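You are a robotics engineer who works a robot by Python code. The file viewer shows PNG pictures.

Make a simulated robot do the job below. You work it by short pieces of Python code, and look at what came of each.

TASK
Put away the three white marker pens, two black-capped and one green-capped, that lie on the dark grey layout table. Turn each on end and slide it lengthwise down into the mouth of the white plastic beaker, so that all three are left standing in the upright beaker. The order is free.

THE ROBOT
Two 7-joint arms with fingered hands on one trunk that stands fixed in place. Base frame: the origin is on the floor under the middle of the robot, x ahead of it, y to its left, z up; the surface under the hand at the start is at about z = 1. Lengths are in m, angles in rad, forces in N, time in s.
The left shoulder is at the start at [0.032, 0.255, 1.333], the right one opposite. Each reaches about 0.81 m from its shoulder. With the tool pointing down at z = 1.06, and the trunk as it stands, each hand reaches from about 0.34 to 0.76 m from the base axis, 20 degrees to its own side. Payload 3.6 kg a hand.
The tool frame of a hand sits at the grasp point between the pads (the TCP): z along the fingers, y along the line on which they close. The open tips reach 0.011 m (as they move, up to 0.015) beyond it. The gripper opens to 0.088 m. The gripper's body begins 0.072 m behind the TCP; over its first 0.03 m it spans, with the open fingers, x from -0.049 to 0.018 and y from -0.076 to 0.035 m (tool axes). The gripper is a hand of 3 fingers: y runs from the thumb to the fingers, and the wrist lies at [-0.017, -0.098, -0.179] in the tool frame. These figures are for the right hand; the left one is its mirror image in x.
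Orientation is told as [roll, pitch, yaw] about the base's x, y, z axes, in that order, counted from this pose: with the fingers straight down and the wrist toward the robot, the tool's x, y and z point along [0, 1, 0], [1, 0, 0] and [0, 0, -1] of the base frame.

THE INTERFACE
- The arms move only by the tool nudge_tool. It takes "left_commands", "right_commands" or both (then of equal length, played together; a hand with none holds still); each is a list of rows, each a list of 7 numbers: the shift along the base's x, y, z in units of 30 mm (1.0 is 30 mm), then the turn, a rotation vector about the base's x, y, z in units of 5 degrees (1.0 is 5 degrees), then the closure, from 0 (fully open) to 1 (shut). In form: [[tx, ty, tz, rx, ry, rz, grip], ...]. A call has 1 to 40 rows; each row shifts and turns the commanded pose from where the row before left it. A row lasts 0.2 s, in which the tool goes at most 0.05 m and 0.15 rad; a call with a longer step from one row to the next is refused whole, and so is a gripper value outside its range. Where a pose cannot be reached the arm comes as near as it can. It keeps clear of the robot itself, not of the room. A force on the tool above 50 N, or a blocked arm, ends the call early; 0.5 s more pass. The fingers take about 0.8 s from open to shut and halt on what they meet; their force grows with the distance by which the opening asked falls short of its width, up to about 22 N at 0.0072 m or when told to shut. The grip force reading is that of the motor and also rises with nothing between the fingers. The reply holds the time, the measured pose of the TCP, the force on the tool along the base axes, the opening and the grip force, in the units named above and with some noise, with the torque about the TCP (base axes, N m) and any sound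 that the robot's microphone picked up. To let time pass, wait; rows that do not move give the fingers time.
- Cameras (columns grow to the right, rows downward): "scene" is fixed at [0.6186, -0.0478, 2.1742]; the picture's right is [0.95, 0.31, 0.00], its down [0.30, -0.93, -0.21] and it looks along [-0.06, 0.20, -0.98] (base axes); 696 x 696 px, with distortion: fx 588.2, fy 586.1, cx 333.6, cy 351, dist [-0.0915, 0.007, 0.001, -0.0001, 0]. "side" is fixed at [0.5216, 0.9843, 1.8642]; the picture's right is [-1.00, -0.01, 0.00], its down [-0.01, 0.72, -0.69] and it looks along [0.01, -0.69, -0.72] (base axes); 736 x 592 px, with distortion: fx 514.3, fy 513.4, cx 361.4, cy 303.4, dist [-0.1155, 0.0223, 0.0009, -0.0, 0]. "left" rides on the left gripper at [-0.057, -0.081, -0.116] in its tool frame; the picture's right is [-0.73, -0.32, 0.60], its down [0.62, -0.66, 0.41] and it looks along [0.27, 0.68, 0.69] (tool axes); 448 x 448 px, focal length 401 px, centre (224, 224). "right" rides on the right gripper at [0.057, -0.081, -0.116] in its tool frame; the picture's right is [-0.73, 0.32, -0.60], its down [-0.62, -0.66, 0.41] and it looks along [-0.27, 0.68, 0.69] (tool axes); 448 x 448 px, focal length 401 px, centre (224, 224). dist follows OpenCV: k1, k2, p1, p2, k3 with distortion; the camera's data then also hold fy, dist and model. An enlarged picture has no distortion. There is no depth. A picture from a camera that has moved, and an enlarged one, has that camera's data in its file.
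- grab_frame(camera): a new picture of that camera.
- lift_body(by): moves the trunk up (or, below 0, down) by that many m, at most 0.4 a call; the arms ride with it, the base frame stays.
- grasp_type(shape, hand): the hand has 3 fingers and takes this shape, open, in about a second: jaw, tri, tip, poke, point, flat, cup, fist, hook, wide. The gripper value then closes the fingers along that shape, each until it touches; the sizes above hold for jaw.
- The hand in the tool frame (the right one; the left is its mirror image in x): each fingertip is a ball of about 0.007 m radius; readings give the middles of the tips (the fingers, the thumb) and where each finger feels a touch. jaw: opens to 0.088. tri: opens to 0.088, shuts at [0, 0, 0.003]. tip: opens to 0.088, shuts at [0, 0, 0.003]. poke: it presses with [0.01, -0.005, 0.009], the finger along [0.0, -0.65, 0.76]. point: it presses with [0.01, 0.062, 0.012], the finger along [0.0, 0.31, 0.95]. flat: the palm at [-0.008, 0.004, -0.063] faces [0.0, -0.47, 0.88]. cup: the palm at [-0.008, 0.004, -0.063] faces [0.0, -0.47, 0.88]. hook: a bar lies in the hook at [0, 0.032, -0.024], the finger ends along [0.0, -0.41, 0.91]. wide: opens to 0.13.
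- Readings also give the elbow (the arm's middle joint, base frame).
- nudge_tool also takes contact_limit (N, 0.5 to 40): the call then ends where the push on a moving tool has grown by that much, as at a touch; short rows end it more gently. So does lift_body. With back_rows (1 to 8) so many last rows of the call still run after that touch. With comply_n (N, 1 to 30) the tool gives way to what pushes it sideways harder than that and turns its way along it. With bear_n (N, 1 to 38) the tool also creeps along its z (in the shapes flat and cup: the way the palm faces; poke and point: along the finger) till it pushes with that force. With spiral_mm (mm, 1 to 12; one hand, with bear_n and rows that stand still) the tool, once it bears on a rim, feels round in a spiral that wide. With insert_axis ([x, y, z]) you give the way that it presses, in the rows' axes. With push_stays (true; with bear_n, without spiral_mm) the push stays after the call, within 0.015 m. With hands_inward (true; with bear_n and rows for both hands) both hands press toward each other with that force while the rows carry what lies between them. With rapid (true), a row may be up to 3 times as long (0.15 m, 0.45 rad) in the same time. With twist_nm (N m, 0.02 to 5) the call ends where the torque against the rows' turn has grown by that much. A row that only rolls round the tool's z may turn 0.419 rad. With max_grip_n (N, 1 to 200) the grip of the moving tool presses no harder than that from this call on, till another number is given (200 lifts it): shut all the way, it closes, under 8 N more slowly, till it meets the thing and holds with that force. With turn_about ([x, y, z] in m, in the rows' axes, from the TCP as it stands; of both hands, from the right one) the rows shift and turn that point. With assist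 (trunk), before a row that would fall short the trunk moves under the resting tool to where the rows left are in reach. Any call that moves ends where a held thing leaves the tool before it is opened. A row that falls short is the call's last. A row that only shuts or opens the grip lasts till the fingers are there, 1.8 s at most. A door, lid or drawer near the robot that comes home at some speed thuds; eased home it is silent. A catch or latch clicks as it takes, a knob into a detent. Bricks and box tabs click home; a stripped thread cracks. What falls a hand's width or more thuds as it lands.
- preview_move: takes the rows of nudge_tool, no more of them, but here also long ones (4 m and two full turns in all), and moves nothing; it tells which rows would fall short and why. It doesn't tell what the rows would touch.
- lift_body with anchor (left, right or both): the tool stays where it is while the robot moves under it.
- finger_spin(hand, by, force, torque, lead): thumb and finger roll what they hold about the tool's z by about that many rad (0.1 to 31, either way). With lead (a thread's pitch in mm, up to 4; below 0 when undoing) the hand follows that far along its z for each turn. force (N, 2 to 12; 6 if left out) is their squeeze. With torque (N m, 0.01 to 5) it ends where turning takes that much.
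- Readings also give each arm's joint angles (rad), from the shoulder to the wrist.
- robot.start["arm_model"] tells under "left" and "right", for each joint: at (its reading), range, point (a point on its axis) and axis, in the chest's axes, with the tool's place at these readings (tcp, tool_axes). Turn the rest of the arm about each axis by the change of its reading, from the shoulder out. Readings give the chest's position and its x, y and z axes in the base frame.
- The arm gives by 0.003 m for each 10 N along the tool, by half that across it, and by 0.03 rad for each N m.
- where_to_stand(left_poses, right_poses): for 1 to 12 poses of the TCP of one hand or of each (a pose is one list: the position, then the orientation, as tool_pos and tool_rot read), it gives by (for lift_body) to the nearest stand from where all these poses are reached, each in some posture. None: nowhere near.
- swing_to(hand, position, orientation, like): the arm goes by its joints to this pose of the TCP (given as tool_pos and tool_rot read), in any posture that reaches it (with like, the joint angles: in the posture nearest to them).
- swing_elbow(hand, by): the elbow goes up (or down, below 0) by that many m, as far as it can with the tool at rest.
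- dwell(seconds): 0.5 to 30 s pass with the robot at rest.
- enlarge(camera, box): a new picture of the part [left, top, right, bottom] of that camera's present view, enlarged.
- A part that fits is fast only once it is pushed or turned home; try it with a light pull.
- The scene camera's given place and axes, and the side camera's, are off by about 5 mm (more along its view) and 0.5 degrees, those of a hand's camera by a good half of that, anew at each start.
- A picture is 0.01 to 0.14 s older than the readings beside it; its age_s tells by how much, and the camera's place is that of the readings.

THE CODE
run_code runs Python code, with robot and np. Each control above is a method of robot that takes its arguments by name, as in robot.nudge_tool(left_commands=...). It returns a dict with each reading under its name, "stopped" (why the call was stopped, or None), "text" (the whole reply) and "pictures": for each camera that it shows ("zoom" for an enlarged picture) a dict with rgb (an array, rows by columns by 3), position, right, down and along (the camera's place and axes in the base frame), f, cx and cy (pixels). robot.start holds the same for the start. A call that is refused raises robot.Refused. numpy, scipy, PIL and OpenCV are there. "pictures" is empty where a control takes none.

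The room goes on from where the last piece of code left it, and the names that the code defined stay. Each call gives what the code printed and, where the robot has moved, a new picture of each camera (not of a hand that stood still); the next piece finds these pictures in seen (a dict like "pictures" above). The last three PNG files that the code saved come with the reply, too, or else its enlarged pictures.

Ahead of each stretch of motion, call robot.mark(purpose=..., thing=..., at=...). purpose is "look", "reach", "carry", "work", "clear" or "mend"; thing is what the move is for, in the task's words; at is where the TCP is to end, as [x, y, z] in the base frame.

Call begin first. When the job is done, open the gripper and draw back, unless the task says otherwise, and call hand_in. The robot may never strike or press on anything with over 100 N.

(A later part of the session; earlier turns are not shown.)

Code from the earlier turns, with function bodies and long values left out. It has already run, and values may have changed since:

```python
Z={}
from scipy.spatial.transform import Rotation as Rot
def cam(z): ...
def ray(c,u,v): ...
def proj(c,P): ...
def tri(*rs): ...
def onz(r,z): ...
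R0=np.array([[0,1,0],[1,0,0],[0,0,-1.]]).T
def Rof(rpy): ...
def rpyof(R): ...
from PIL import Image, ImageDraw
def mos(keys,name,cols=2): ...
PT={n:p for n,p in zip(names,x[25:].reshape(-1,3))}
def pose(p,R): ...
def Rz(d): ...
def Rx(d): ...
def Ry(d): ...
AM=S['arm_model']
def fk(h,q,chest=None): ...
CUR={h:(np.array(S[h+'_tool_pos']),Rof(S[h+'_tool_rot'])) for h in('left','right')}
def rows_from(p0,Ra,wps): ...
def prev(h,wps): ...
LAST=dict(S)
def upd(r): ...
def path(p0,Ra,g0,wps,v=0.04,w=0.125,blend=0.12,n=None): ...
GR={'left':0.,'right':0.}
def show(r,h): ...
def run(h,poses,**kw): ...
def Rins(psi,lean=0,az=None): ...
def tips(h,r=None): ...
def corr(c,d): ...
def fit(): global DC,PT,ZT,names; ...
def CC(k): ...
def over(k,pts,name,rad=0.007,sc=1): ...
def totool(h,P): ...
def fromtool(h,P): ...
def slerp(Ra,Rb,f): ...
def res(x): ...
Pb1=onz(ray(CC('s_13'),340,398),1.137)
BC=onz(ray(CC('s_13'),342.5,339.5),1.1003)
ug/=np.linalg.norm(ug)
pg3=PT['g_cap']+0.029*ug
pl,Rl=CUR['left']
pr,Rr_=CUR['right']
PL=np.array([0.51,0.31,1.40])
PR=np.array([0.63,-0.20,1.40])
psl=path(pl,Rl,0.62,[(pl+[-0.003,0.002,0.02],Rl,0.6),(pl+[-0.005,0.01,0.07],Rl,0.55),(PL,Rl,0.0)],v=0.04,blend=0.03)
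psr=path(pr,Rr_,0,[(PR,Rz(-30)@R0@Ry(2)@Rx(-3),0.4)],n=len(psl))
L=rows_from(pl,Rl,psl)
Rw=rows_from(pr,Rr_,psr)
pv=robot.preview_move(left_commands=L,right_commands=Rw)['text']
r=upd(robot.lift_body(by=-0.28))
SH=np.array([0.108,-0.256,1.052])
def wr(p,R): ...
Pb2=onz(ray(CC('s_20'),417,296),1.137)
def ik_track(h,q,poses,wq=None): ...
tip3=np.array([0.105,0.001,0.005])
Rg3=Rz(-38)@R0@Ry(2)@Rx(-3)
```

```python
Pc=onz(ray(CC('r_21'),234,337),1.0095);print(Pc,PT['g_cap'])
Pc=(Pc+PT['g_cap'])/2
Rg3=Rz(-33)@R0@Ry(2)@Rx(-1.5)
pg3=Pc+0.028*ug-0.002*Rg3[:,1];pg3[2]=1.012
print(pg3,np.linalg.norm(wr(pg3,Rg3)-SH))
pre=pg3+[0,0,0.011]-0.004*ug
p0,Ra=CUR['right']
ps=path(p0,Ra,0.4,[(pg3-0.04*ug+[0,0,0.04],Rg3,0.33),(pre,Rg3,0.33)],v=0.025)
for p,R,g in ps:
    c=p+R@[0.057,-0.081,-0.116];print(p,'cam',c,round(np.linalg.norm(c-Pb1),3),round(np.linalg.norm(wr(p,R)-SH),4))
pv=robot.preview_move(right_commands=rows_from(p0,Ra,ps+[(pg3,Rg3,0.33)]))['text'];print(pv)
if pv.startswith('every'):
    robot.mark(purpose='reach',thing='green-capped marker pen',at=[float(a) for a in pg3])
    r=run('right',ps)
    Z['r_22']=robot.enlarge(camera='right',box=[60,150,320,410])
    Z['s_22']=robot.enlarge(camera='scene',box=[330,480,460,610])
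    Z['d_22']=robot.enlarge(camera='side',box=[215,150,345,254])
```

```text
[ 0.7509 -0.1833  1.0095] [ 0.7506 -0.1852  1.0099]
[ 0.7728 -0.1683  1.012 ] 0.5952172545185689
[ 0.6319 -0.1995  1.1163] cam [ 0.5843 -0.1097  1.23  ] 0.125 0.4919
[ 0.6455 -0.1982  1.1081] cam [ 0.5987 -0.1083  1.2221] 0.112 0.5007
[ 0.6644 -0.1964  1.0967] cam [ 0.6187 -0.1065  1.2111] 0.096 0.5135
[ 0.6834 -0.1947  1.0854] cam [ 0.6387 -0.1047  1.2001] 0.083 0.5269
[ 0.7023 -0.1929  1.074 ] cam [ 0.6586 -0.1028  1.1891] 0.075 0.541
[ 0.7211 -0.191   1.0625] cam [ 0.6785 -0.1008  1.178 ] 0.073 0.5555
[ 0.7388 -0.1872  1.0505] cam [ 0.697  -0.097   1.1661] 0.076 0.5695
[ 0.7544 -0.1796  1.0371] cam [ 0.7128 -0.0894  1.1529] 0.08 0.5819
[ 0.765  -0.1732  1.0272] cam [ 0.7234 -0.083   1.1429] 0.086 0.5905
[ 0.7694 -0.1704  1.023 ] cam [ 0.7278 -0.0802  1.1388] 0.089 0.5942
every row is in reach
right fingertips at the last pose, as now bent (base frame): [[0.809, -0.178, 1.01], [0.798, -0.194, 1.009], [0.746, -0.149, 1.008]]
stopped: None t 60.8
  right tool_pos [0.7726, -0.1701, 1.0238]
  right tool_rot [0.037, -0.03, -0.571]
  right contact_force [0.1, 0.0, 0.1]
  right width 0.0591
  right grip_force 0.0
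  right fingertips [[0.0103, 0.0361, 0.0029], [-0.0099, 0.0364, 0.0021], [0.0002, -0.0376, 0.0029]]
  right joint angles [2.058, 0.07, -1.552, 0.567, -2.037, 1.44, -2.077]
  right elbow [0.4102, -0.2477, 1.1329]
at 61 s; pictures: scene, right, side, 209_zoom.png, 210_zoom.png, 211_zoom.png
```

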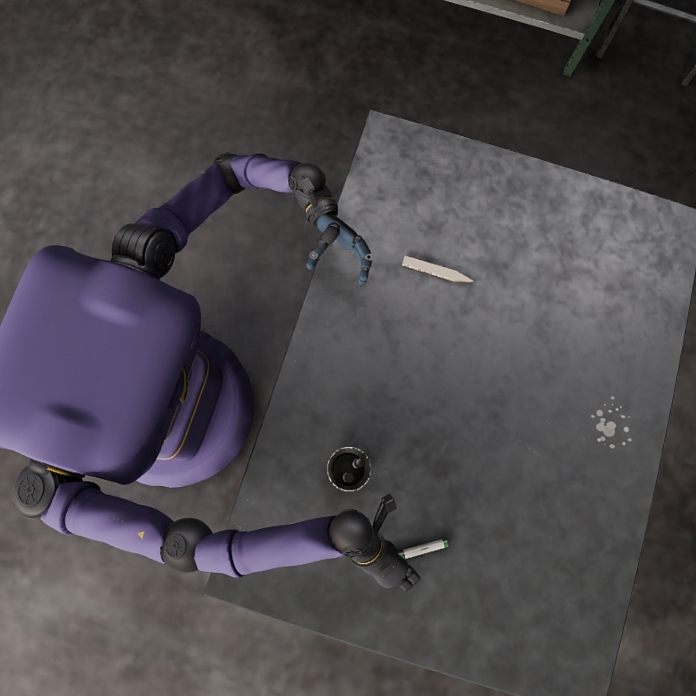

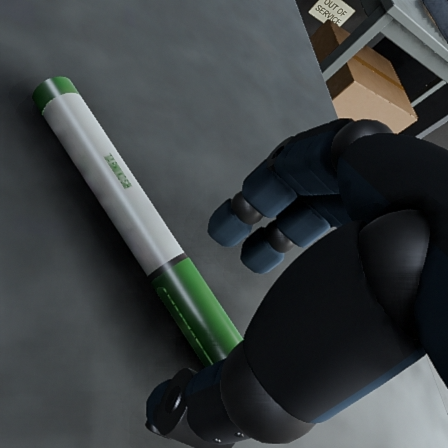

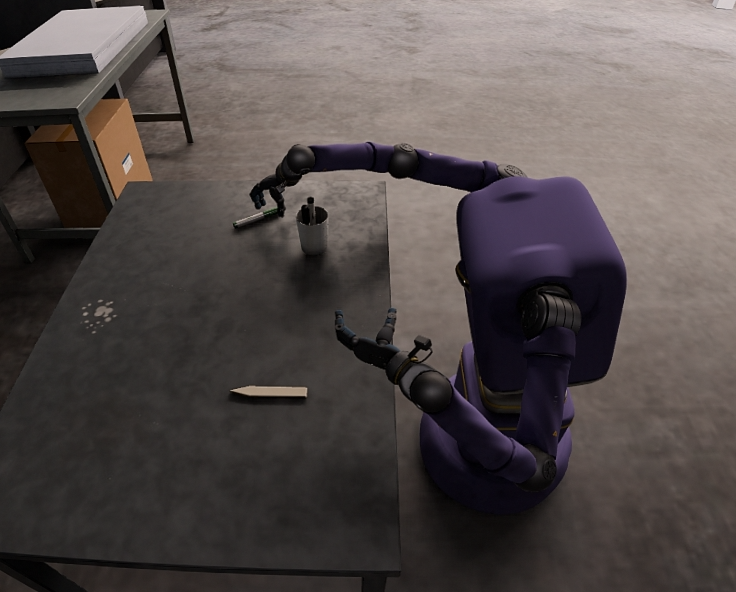

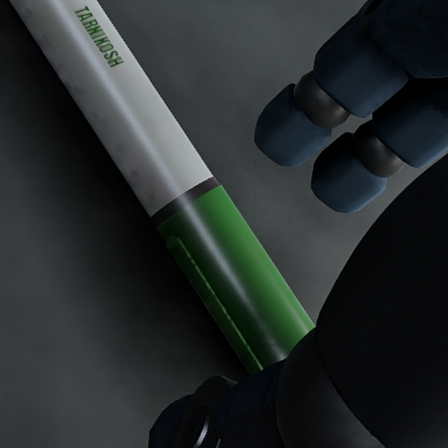

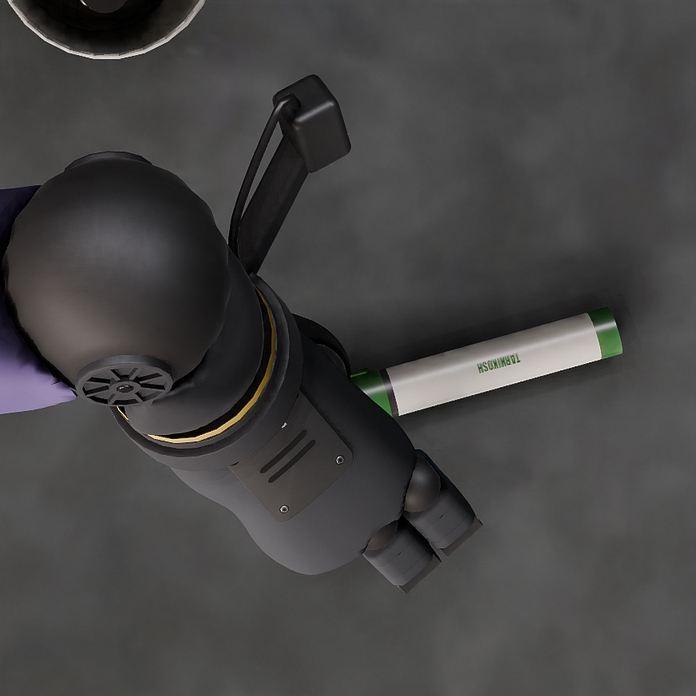

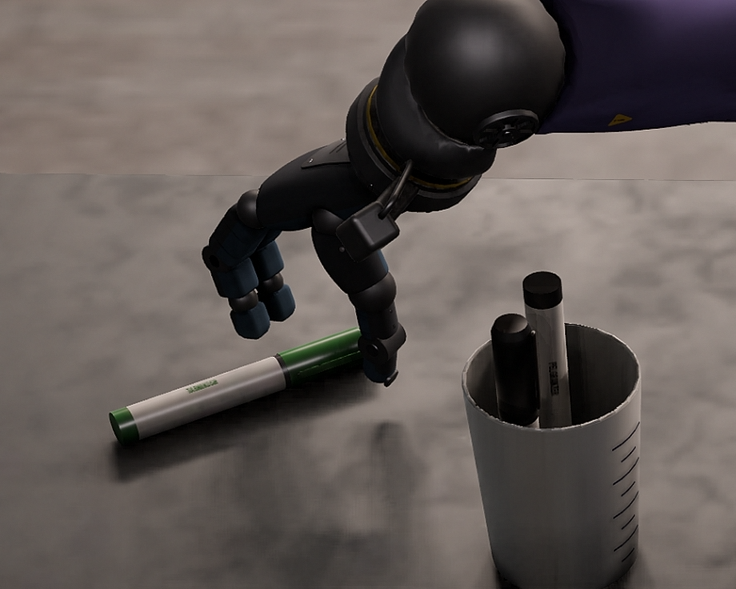

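```python
Pr=onz(ray(CC('r_22'),183,198),1.0092);print('ring',Pr,totool('right',Pr),(Pr-Pc)@ug,np.cross(ug,Pr-Pc)[2])
Pr2=onz(ray(CC('s_22'),394,391),1.0092);print(Pr2,(Pr2-Pc)@ug,np.cross(ug,Pr2-Pc)[2])
print('cap end in tool',totool('right',Pc),LAST['chest position'])
for yaw in(-36,-38,-40,-42,-44):
    R=Rz(yaw)@R0@Ry(2)@Rx(-1.5)
    o=ik_track('right',LAST['right_joint angles'],[(pg3+[0,0,.006],R,0),(pg3,R,0)])
    print(yaw,np.linalg.norm(wr(pg3,R)-SH),o[-1][0][3],prev('right',[(pg3+[0,0,.006],R,.4),(pg3,R,.4)])['text'][:100])
```

```text
ring [ 0.7924 -0.1586  1.0092] [0.0198 0.01   0.0156] 0.04891131077846128 -0.0003609418603545446
[ 0.7927 -0.1586  1.0092] 0.04919528814340167 -0.000582290328346436
cap end in tool [-0.0242 -0.0112  0.0129] [0.092, 0.0009, 1.0551]
-36 0.5982476886667363 0.4274566237237391 every row is in reach
right fingertips at the last pose, as now bent (base frame): [[0.807, -0.181, 
-38 0.600413736779072 0.35513749411610673 every row is in reach
right fingertips at the last pose, as now bent (base frame): [[0.806, -0.182, 
-40 0.6026918950058954 0.19373917887320663 every row is in reach
right fingertips at the last pose, as now bent (base frame): [[0.806, -0.183, 
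-42 0.6050781376414635 0.19407076271770873 every row is in reach
right fingertips at the last pose, as now bent (base frame): [[0.805, -0.185, 
-44 0.6075683015415897 0.0951541980315308 right hand would fall short: row 2 (row 2: the arm is stretched; short by 0.004 m and 0.017 rad; the
at 63 s; pictures: scene, side
```

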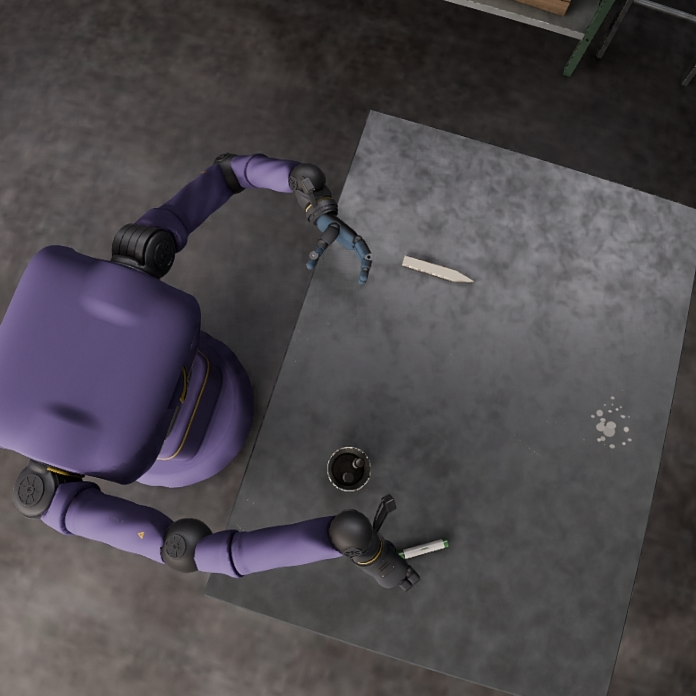

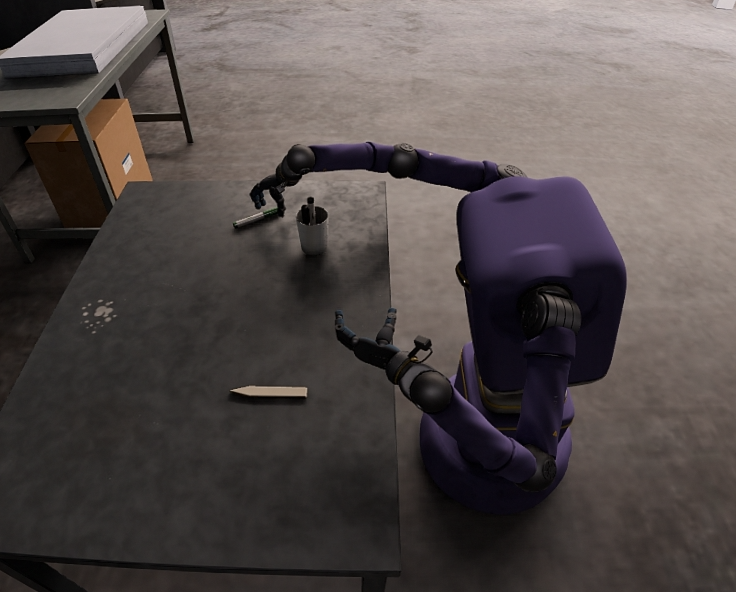

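```python
Rg3=Rz(-36)@R0@Ry(1.5)@Rx(-1.2)
p0,Ra=CUR['right']
zs=[1.020,1.017,1.015,1.0138,1.0126,1.0116,1.0106,1.0096]
gs=[0.38,0.45,0.52,0.58,0.58,0.58,0.58,0.58]
ps=[(np.r_[(p0+(pg3-p0)*min(1,(i+1)/3))[:2],z],slerp(Ra,Rg3,min(1,(i+1)/3)),g) for i,(z,g) in enumerate(zip(zs,gs))]
robot.mark(purpose='reach',thing='green-capped marker pen',at=[float(a) for a in pg3])
r=run('right',ps,contact_limit=2)
Z['r_23']=robot.enlarge(camera='right',box=[60,150,320,410])
Z['d_23']=robot.enlarge(camera='side',box=[215,170,315,250])
```

```text
stopped: stopped in row 6 (right hand): the force on the tool changed by as much as was asked; the commanded pose now lies on the row's line, as far along as the tool got t 64.9
  right tool_pos [0.7724, -0.1687, 1.0128]
  right tool_rot [0.023, -0.022, -0.633]
  right contact_force [0.4, 0.3, 0.8]
  right width 0.0259
  right grip_force 12.2
  right fingertips [[0.0098, 0.0179, 0.0029], [-0.0103, 0.0178, 0.0023], [0.0011, -0.0136, 0.001]]
  right joint angles [2.044, 0.009, -1.566, 0.471, -2.046, 1.45, -2.054]
  right elbow [0.4095, -0.228, 1.1249]
  right_touch [[0.0096, 0.0118, 0.0018], [-0.0094, 0.012, 0.0022], [-0.0001, -0.0086, 0.005]]
at 65 s; pictures: scene, right, side, 220_zoom.png, 221_zoom.png
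```

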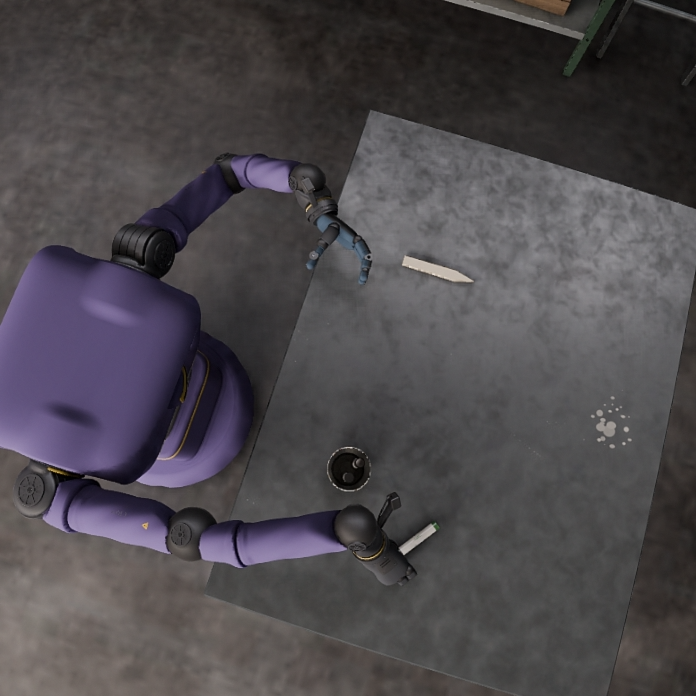

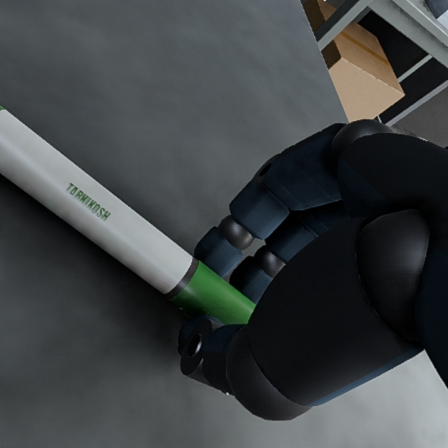

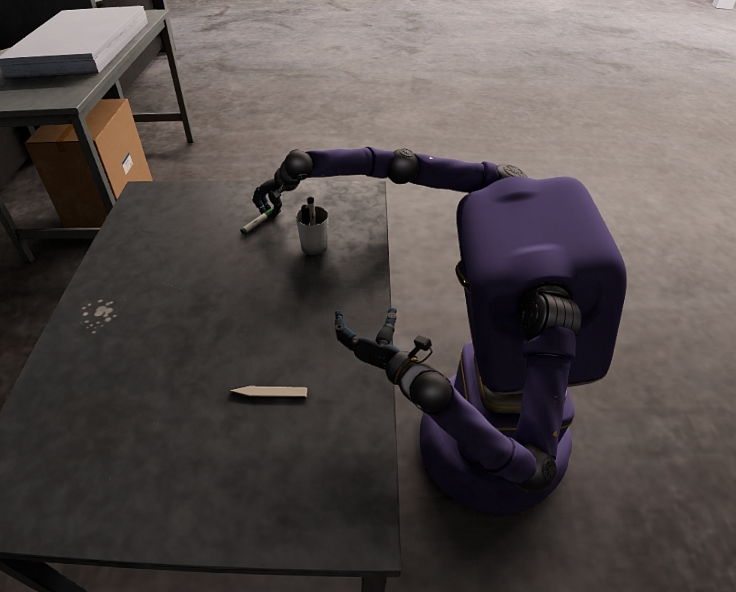

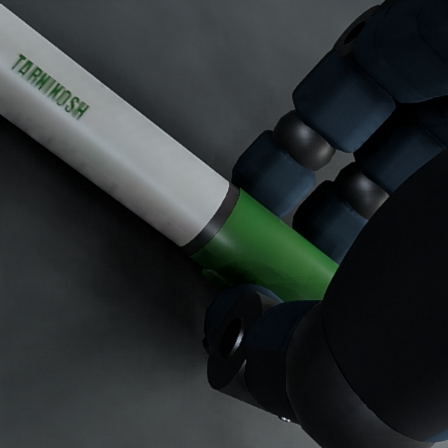

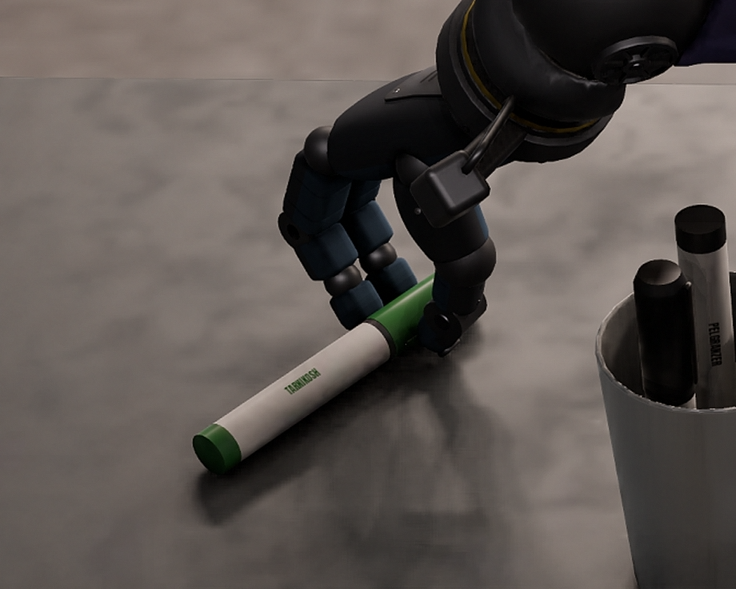

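```python
Z['r_24']=robot.enlarge(camera='right',box=[145,245,265,365])
Z['d_24']=robot.enlarge(camera='side',box=[245,190,295,230])
print(Z['r_24'].keys())
from PIL import ImageEnhance
for k,n in(('r_24','a.png'),('d_24','b.png')):
    a=cam(Z[k])['rgb'].astype(float)/255
    im=Image.fromarray((np.clip(a*1.6,0,1)**0.55*255).astype('uint8'))
    if k=='r_24': im=im.resize((896,896),Image.LANCZOS)
    im.save(n)
print(r['text'][r['text'].find('right_tool_pos'):])
```

```text
dict_keys(['stopped', 'text', '3.73 times; it has an f, cx and cy of its own', 'pictures'])
right_tool_pos: [0.7724, -0.1687, 1.0128]
right_tool_rot: [0.023, -0.022, -0.633]
right_contact_force: [0.4, 0.3, 0.8]
right_moment: [0.02, -0.01, 0.02]
right_width: 0.0259
right_grip_force: 12.2
right_shape: jaw
right_fingertips: [[0.0098, 0.0179, 0.0029], [-0.0103, 0.0178, 0.0023], [0.0011, -0.0136, 0.001]]
right_touch: [[0.0096, 0.0118, 0.0018], [-0.0094, 0.012, 0.0022], [-0.0001, -0.0086, 0.005]]
right_joint angles: [2.044, 0.009, -1.566, 0.471, -2.046, 1.45, -2.054]
right_elbow: [0.4095, -0.228, 1.1249]
right joints allow a turn about the tool's z of: [0.0, -0.873]
trunk travel left (down, up): [-0.197, 0.56]
chest position: [0.092, 0.0009, 1.0551]
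chest axes: [[0.9728, -0.0003, -0.2315], [0.0, 1.0, -0.0011], [0.2315, 0.0011, 0.9728]]
stopped in row 6 (right hand): the force on the tool changed by as much as was asked; the commanded pose now lies on the row's line, as far along as the tool got
at 67 s; pictures: a.png, b.png
```

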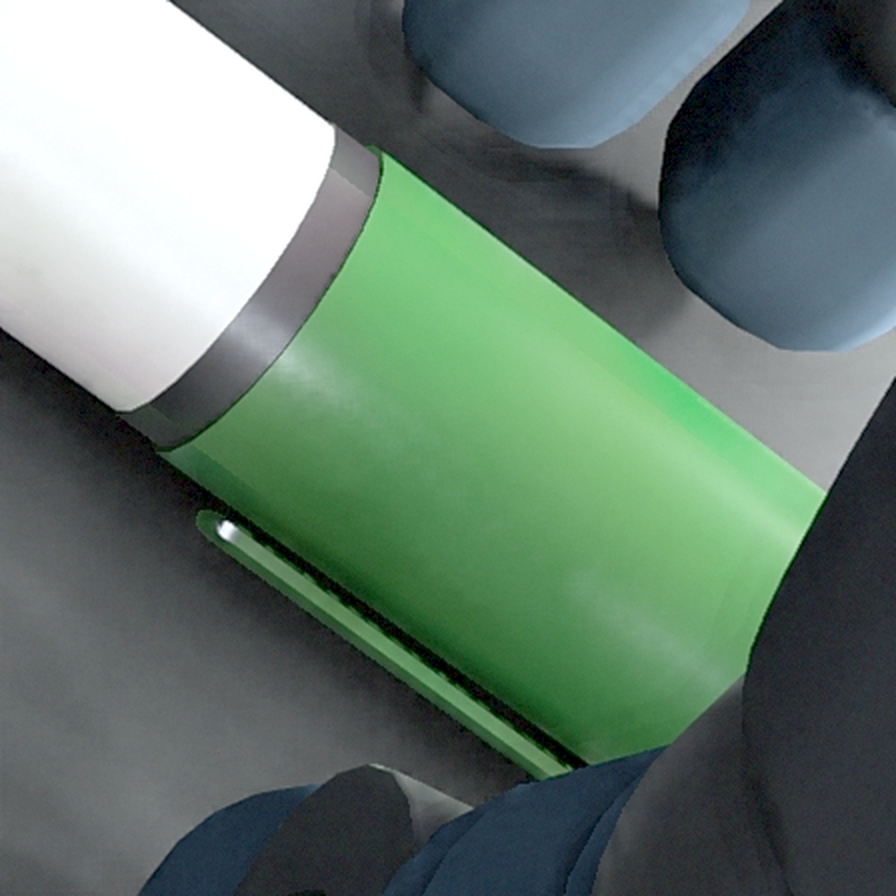

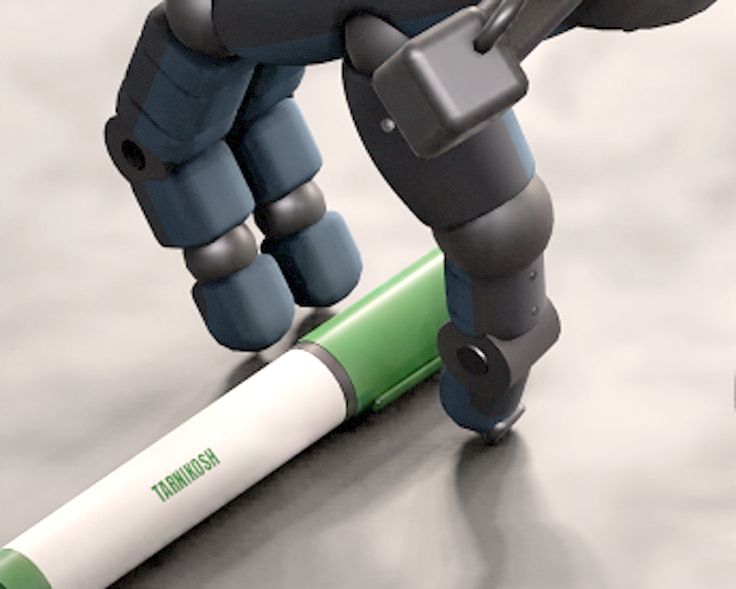

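```python
p0,Ra=CUR['right']
r=run('right',[(p0-[0,0,d],Ra,0.6) for d in(0.0008,0.0016,0.0024,0.0032)],contact_limit=2)
t=r.get('right_touch')
if t and any(a is not None and a[2]>0.008 for a in t):
    r=upd(robot.nudge_tool(right_commands=[[0,0,-0.0005/0.03,0,0,0,0.7],[0,0,-0.0005/0.03,0,0,0,0.78],[0,0,0,0,0,0,1.0]],max_grip_n=11));GR['right']=1;show(r,'right')
Z['r_25']=robot.enlarge(camera='right',box=[145,245,265,365])
Z['d_25']=robot.enlarge(camera='side',box=[245,190,295,230])
def bright(k,n,sc=1):
    a=cam(Z[k])['rgb'].astype(float)/255
    im=Image.fromarray((np.clip(a*1.6,0,1)**0.55*255).astype('uint8'));im.resize((im.width*sc,im.height*sc),Image.LANCZOS).save(n)
bright('r_25','a.png',2);bright('d_25','b.png')
```

```text
stopped: stopped in row 4 (right hand): the force on the tool changed by as much as was asked; the commanded pose now lies on the row's line, as far along as the tool got t 70.3
  right tool_pos [0.7739, -0.1682, 1.012]
  right tool_rot [0.024, -0.019, -0.631]
  right contact_force [-0.7, 0.0, 0.1]
  right width 0.0355
  right grip_force 0.0
  right fingertips [[0.0108, 0.0247, 0.0041], [-0.0094, 0.0248, 0.0038], [-0.0004, -0.0261, 0.002]]
  right joint angles [2.044, 0.002, -1.566, 0.454, -2.046, 1.445, -2.063]
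  right elbow [0.409, -0.2275, 1.1258]
at 70 s; pictures: scene, right, side, a.png, b.png
```

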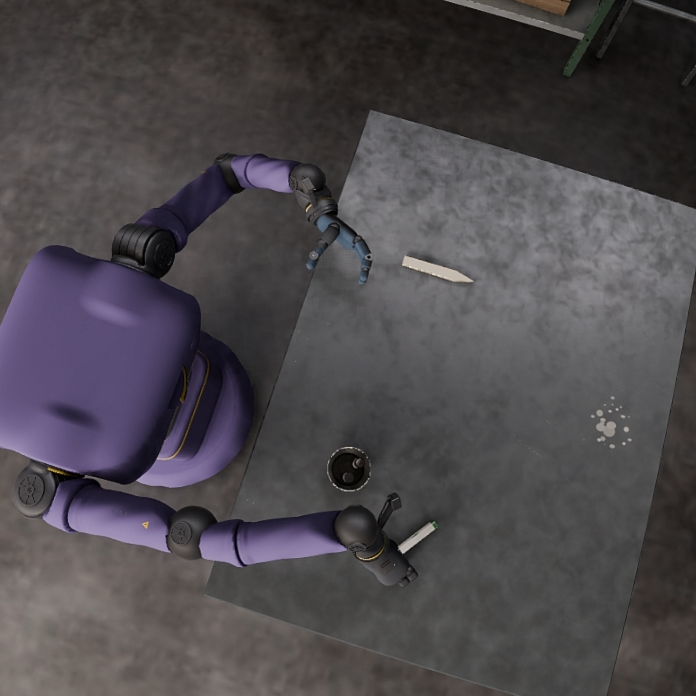

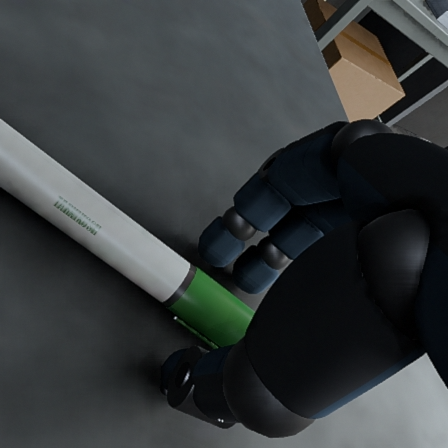

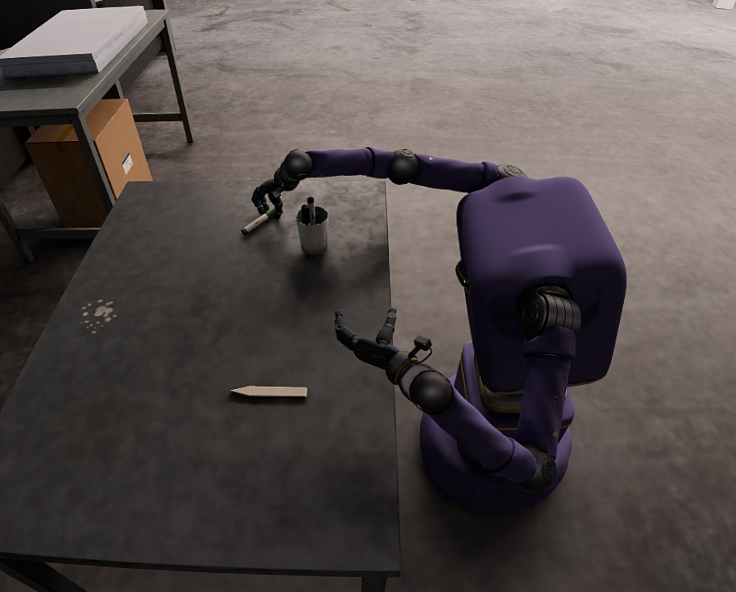

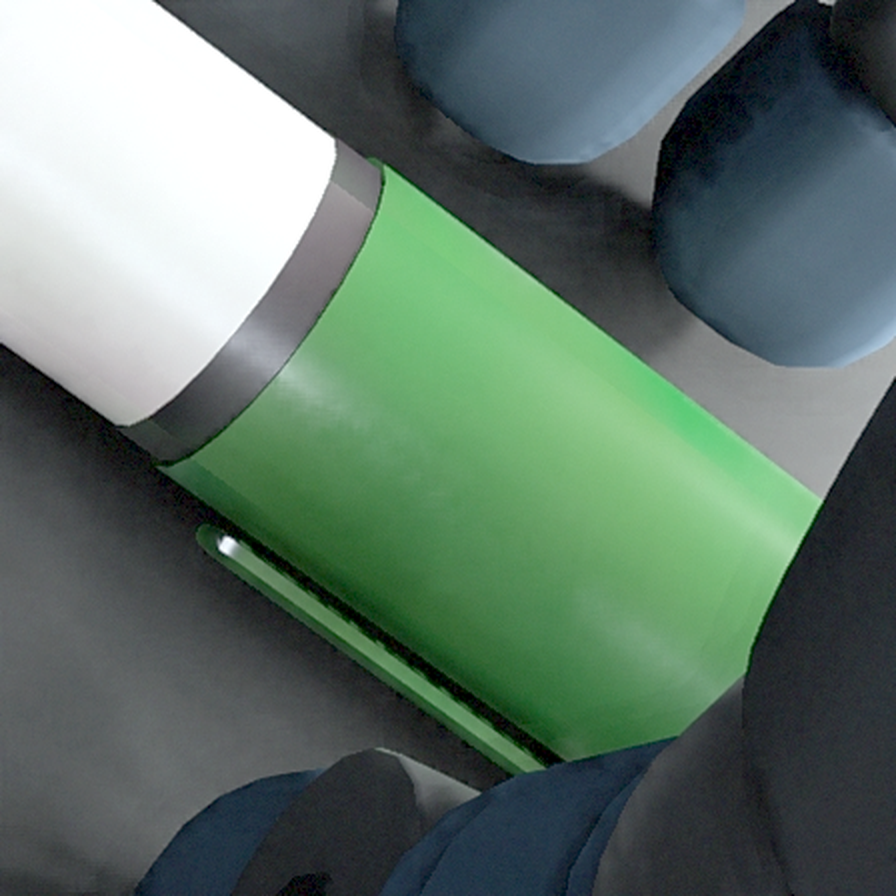

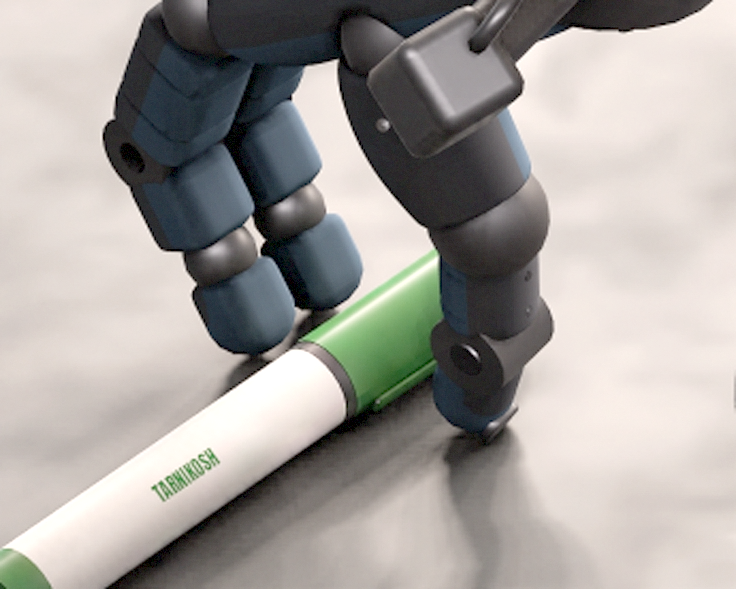

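```python
r=upd(robot.nudge_tool(right_commands=[[0,0,-0.0008/0.03,0,0,0,0.7],[0,0,-0.0008/0.03,0,0,0,0.78],[0,0,0,0,0,0,1.0]],max_grip_n=11));GR['right']=1;show(r,'right');print(r.get('right_mean force'))
Z['r_26']=robot.enlarge(camera='right',box=[145,245,265,365])
Z['d_26']=robot.enlarge(camera='side',box=[245,190,295,230])
bright('r_26','a.png',2);bright('d_26','b.png')
```

```text
stopped: None t 74.0
  right tool_pos [0.773, -0.1678, 1.0121]
  right tool_rot [0.026, -0.023, -0.631]
  right contact_force [0.5, 1.1, 2.9]
  right width 0.0185
  right grip_force 11.1
  right fingertips [[0.0116, 0.015, 0.0028], [-0.0105, 0.0151, 0.0025], [0.0014, -0.0141, 0.0014]]
  right joint angles [2.042, 0.009, -1.567, 0.471, -2.046, 1.447, -2.054]
  right elbow [0.409, -0.228, 1.1271]
  right_touch [[0.0098, 0.0102, 0.0025], [-0.01, 0.0105, 0.0029], [0.0009, -0.0087, 0.0041]]
None
at 74 s; pictures: scene, right, side, a.png, b.png
```

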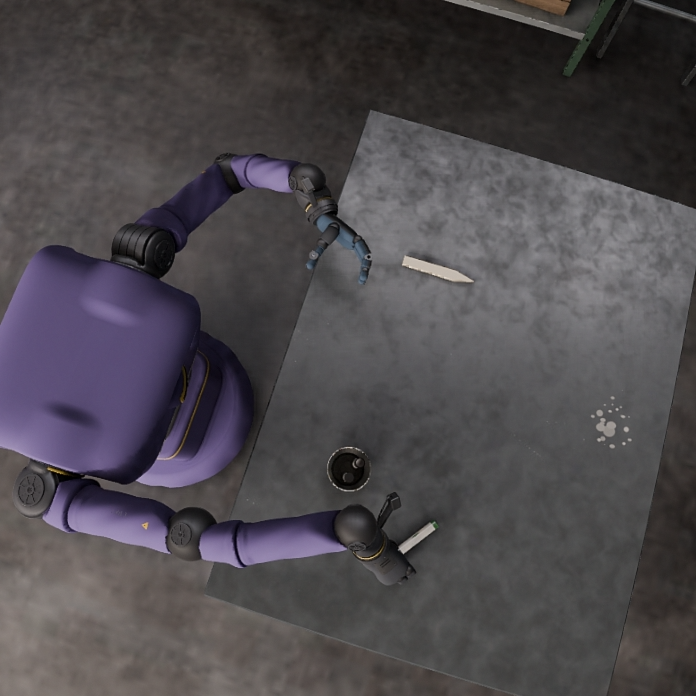

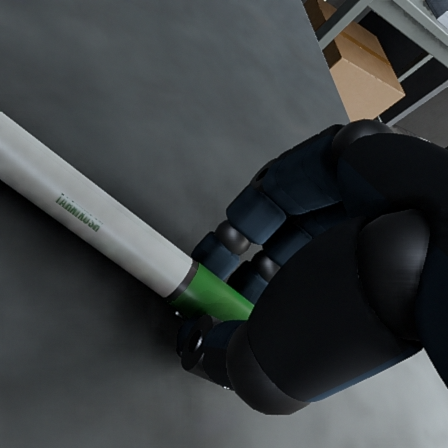

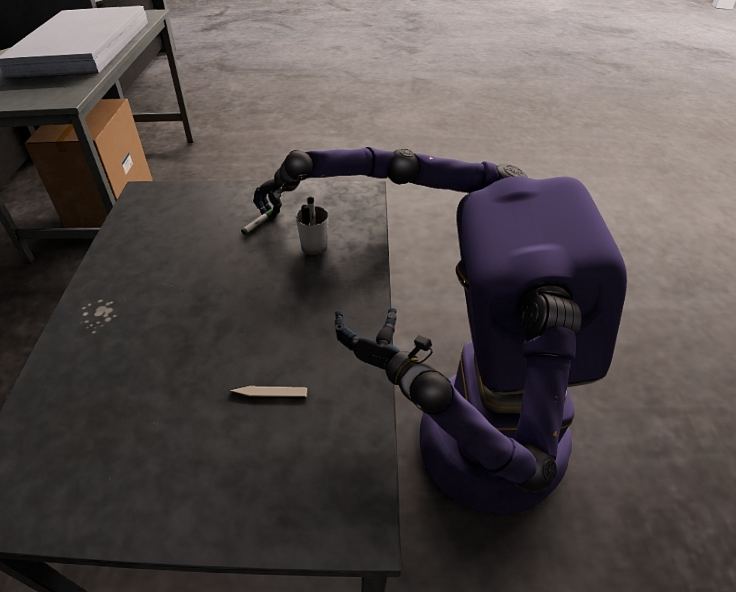

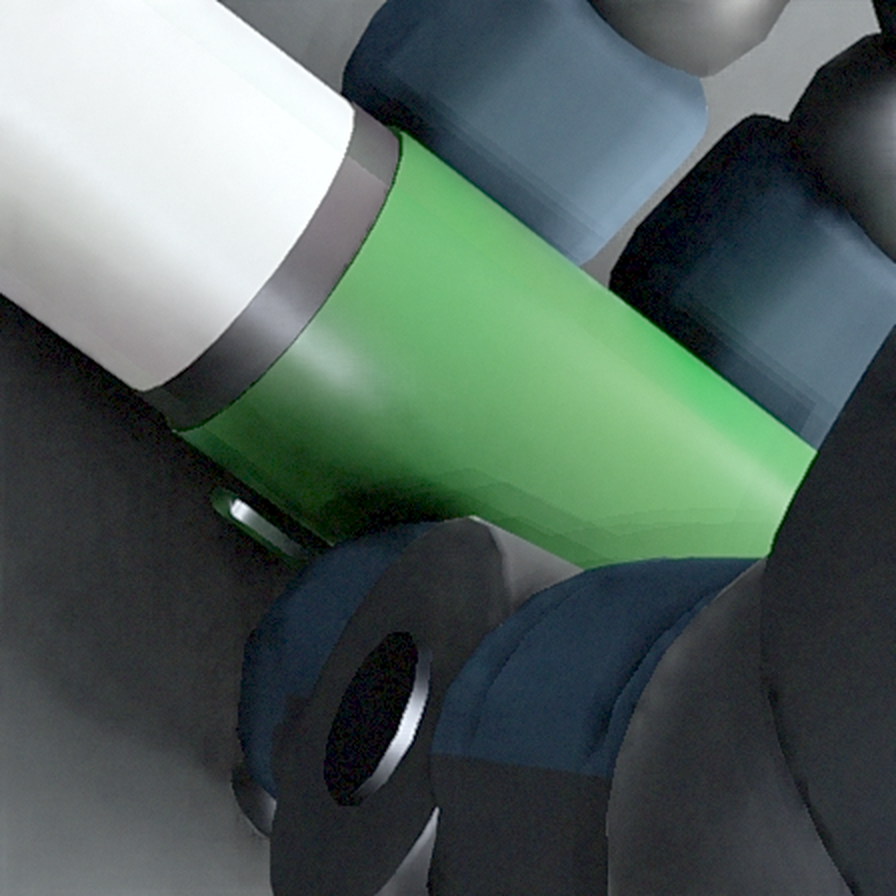

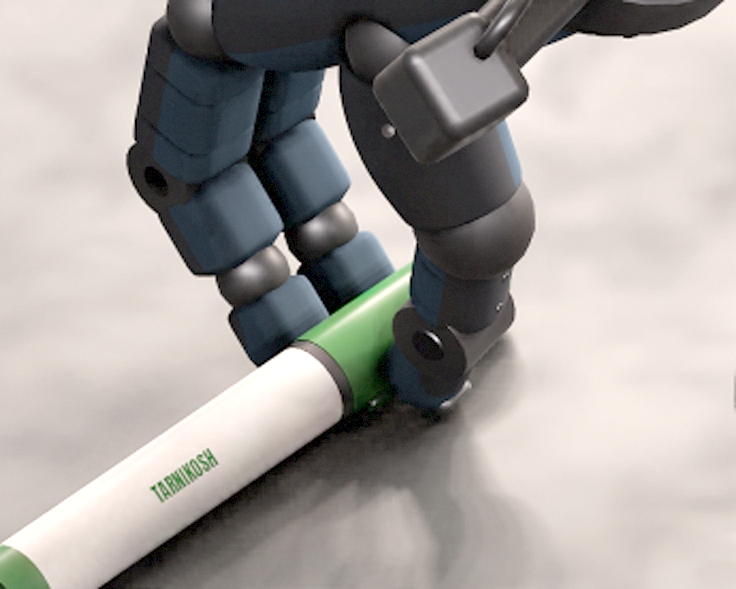

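```python
tip3=np.array([0.105,0.001,0.004])
e3=Rz(160)@[1,0,0];Ri3=Rins(-22,0,0)
pa=np.r_[BC[:2],1.125]+0.018*e3-Ri3@tip3;print(pa)
robot.mark(purpose='carry',thing='green-capped marker pen',at=[float(pa[0]),float(pa[1]),1.13])
p0,Ra=CUR['right']
r=run('right',[(p0+np.array([-0.014,-0.008,0.028])*f,Ra,1) for f in(0.15,0.5,0.85,1)])
Z['r_27']=robot.enlarge(camera='right',box=[145,245,265,365])
Z['d_27']=robot.enlarge(camera='side',box=[215,165,315,245])
bright('r_27','a.png',2);bright('d_27','b.png')
```

```text
[ 0.6204 -0.0301  1.23  ]
stopped: None t 75.4
  right tool_pos [0.7584, -0.1766, 1.0386]
  right tool_rot [0.023, -0.022, -0.632]
  right contact_force [0.7, 1.0, 0.4]
  right width 0.0181
  right grip_force 11.5
  right fingertips [[0.0116, 0.015, 0.0028], [-0.0105, 0.0151, 0.0025], [-0.0001, -0.0134, 0.0011]]
  right joint angles [2.091, 0.098, -1.56, 0.632, -2.033, 1.522, -2.012]
  right elbow [0.4061, -0.2547, 1.1415]
  right_touch [[0.01, 0.0095, 0.0031], [-0.01, 0.0102, 0.0029], [0.0001, -0.0083, 0.0026]]
at 75 s; pictures: scene, right, side, a.png, b.png
```

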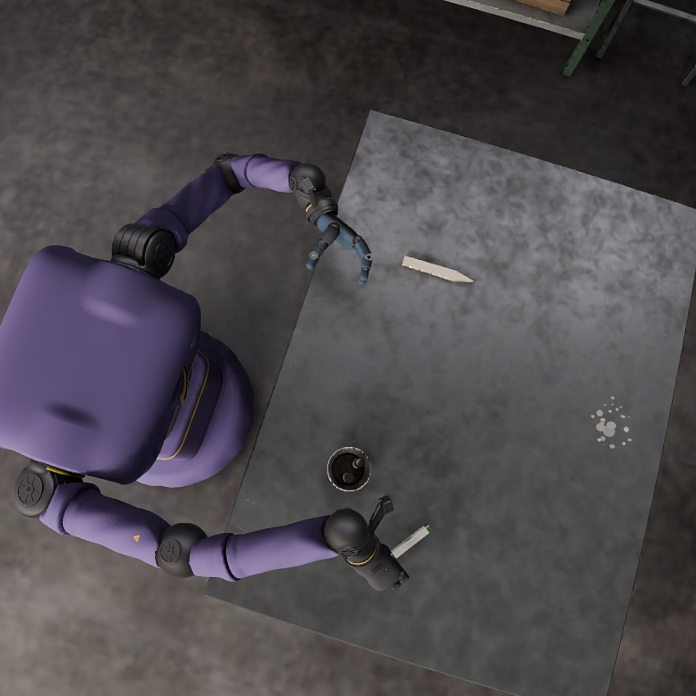

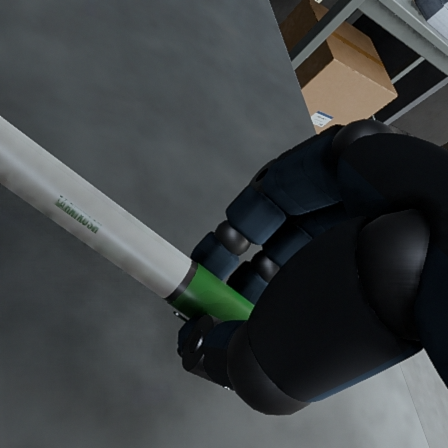

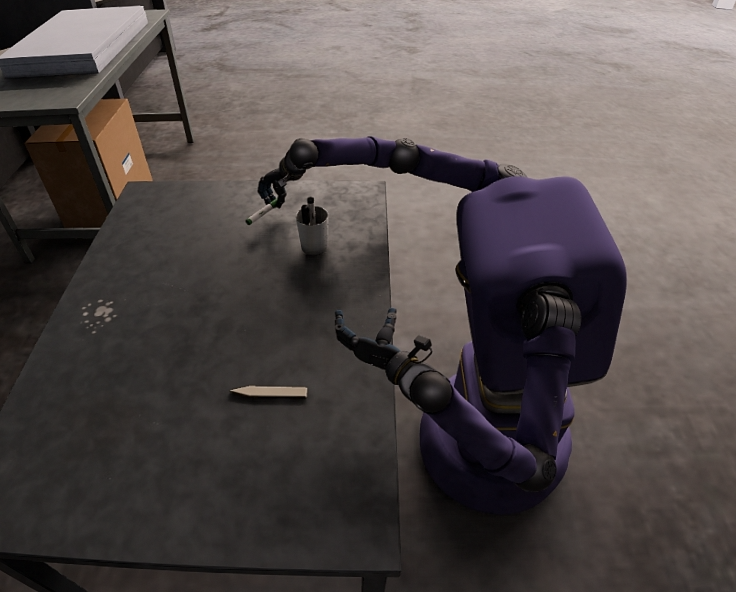

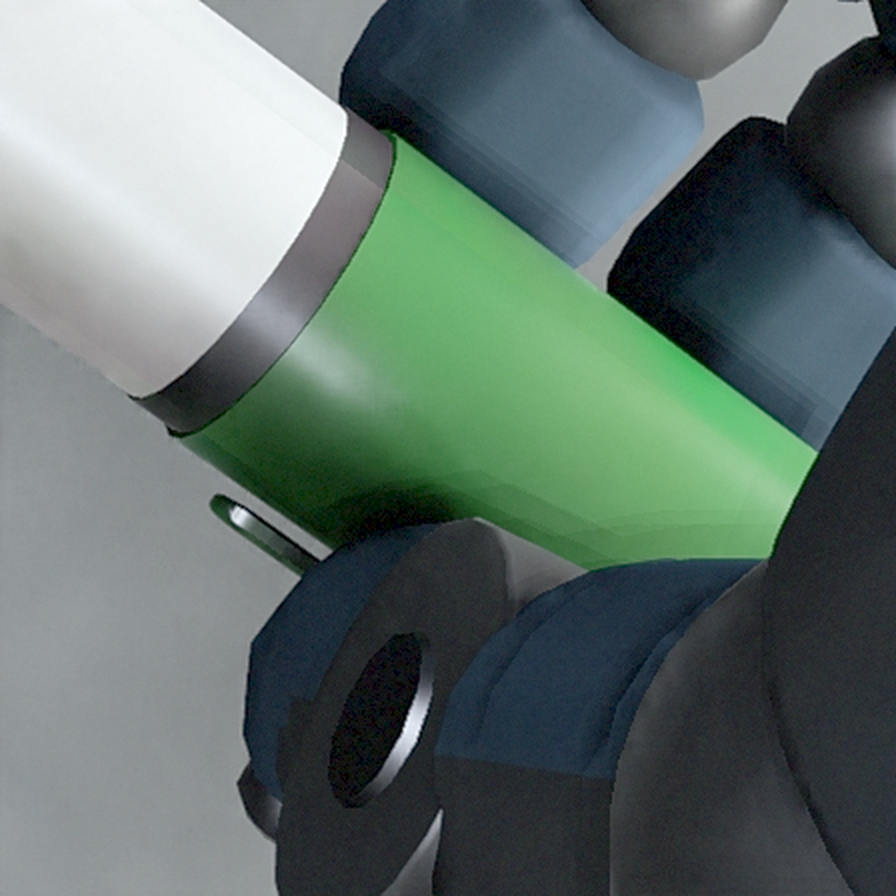

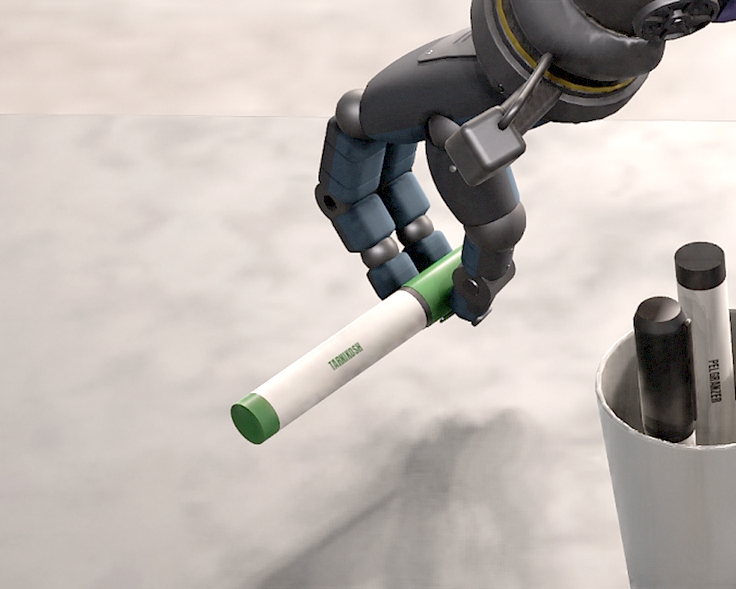

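```python
e3=Rz(158)@[1,0,0];Ri3=Rins(-22,3,158)
pa=np.r_[BC[:2],1.148]+0.017*e3-Ri3@tip3;print(pa)
def dbeak(P):
    dr=max(0,np.linalg.norm((P-BC)[:2])-0.04);dz=max(0,P[2]-1.137);return np.hypot(dr,dz)
p0,Ra=CUR['right']
wps=[(np.array([0.69,-0.185,1.135]),slerp(Ra,Ri3,0.18),1),(np.array([0.635,-0.14,1.245]),slerp(Ra,Ri3,0.62),1),(pa,Ri3,1)]
ps=path(p0,Ra,1,wps,v=0.035,w=0.125)
o=ik_track('right',LAST['right_joint angles'],ps)
mins=[]
for (p,R,g),(q,e,pts) in zip(ps,o):
    c=p+R@[0.057,-0.081,-0.116];w=wr(p,R);t=p+R@tip3
    fa=min(dbeak(w+(pts[3]-w)*f) for f in np.linspace(0,1,8))
    d=(dbeak(c)-0.03,fa-0.05,min(dbeak(p+R@tip3*f) for f in(0,.5,1))-0.009,min(c[2]-0.03,t[2]-0.009)-1)
    mins.append(d);print(p,np.round(d,3),'tip',t,q[4:])
pin=pa.copy();pin[2]=1.128
pv=robot.preview_move(right_commands=rows_from(p0,Ra,ps+[(pin,Ri3,1)]))['text'];print(len(ps),pv)
```

```text
[ 0.6164 -0.0278  1.2526]
[ 0.7526 -0.1773  1.0468] [0.021 0.051 0.123 0.034] tip [ 0.8138 -0.092   1.0434] [-2.0409  1.5298 -2.0238]
[ 0.7386 -0.179   1.0664] [0.014 0.061 0.111 0.049] tip [ 0.7957 -0.0912  1.0585] [-2.0565  1.5739 -2.0148]
[ 0.7193 -0.1814  1.0937] [0.022 0.079 0.091 0.07 ] tip [ 0.7706 -0.0909  1.079 ] [-2.0739  1.6216 -2.0333]
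[ 0.7009 -0.1832  1.12  ] [0.037 0.099 0.069 0.089] tip [ 0.7464 -0.091   1.0982] [-2.0892  1.6566 -2.0726]
[ 0.6878 -0.1818  1.1403] [0.045 0.112 0.052 0.102] tip [ 0.7276 -0.089   1.1112] [-2.1094  1.6697 -2.1237]
[ 0.6802 -0.1769  1.1546] [0.048 0.119 0.038 0.109] tip [ 0.7143 -0.0847  1.1178] [-2.1362  1.6638 -2.1785]
[ 0.6736 -0.1715  1.1679] [0.051 0.126 0.026 0.114] tip [ 0.7023 -0.0809  1.1232] [-2.1637  1.6512 -2.2357]
[ 0.6669 -0.1661  1.1811] [0.057 0.134 0.015 0.12 ] tip [ 0.6906 -0.0782  1.1288] [-2.1903  1.634  -2.2957]
[ 0.6603 -0.1607  1.1943] [0.064 0.142 0.006 0.125] tip [ 0.6794 -0.0765  1.1345] [-2.2158  1.6121 -2.3585]
[ 0.6537 -0.1553  1.2075] [ 0.073  0.151 -0.001  0.131] tip [ 0.6687 -0.0758  1.1405] [-2.24    1.5852 -2.4242]
[ 0.6471 -0.1499  1.2208] [0.084 0.161 0.001 0.138] tip [ 0.6585 -0.0761  1.1468] [-2.2624  1.5531 -2.493 ]
[ 0.6406 -0.1442  1.2337] [0.094 0.171 0.007 0.144] tip [ 0.649  -0.077   1.1534] [-2.2832  1.5155 -2.5645]
[ 0.6353 -0.1356  1.243 ] [0.101 0.177 0.011 0.148] tip [ 0.6413 -0.0756  1.157 ] [-2.3064  1.4738 -2.6305]
[ 0.632  -0.1217  1.2461] [0.103 0.178 0.009 0.146] tip [ 0.6363 -0.0697  1.155 ] [-2.3373  1.4303 -2.6837]
[ 0.6294 -0.1062  1.2473] [0.103 0.177 0.006 0.143] tip [ 0.6328 -0.0626  1.1517] [-2.3699  1.3836 -2.7349]
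[ 0.6268 -0.0906  1.2484] [0.103 0.176 0.003 0.14 ] tip [ 0.6299 -0.0559  1.1492] [-2.4008  1.3327 -2.7893]
[ 0.6242 -0.075   1.2494] [0.104 0.176 0.002 0.139] tip [ 0.6278 -0.0495  1.1476] [-2.4291  1.2773 -2.8472]
[ 0.6217 -0.0594  1.2505] [0.104 0.176 0.001 0.138] tip [ 0.6264 -0.0432  1.1468] [-2.454   1.217  -2.9088]
[ 0.6191 -0.0438  1.2516] [0.103 0.176 0.001 0.138] tip [ 0.6257 -0.037   1.1469] [-2.4744  1.1516 -2.9745]
[ 0.6172 -0.0325  1.2523] [0.103 0.175 0.002 0.139] tip [ 0.6256 -0.0324  1.1476] [-2.4776  1.0861 -3.002 ]
[ 0.6164 -0.0278  1.2526] [0.103 0.175 0.002 0.139] tip [ 0.6256 -0.0305  1.148 ] [-2.4751  1.05   -3.002 ]
21 every row is in reach
right fingertips at the last pose, as now bent (base frame): [[0.625, -0.014, 1.118], [0.624, -0.014, 1.138], [0.611, -0.04, 1.128]]
at 77 s; pictures: scene, side
```

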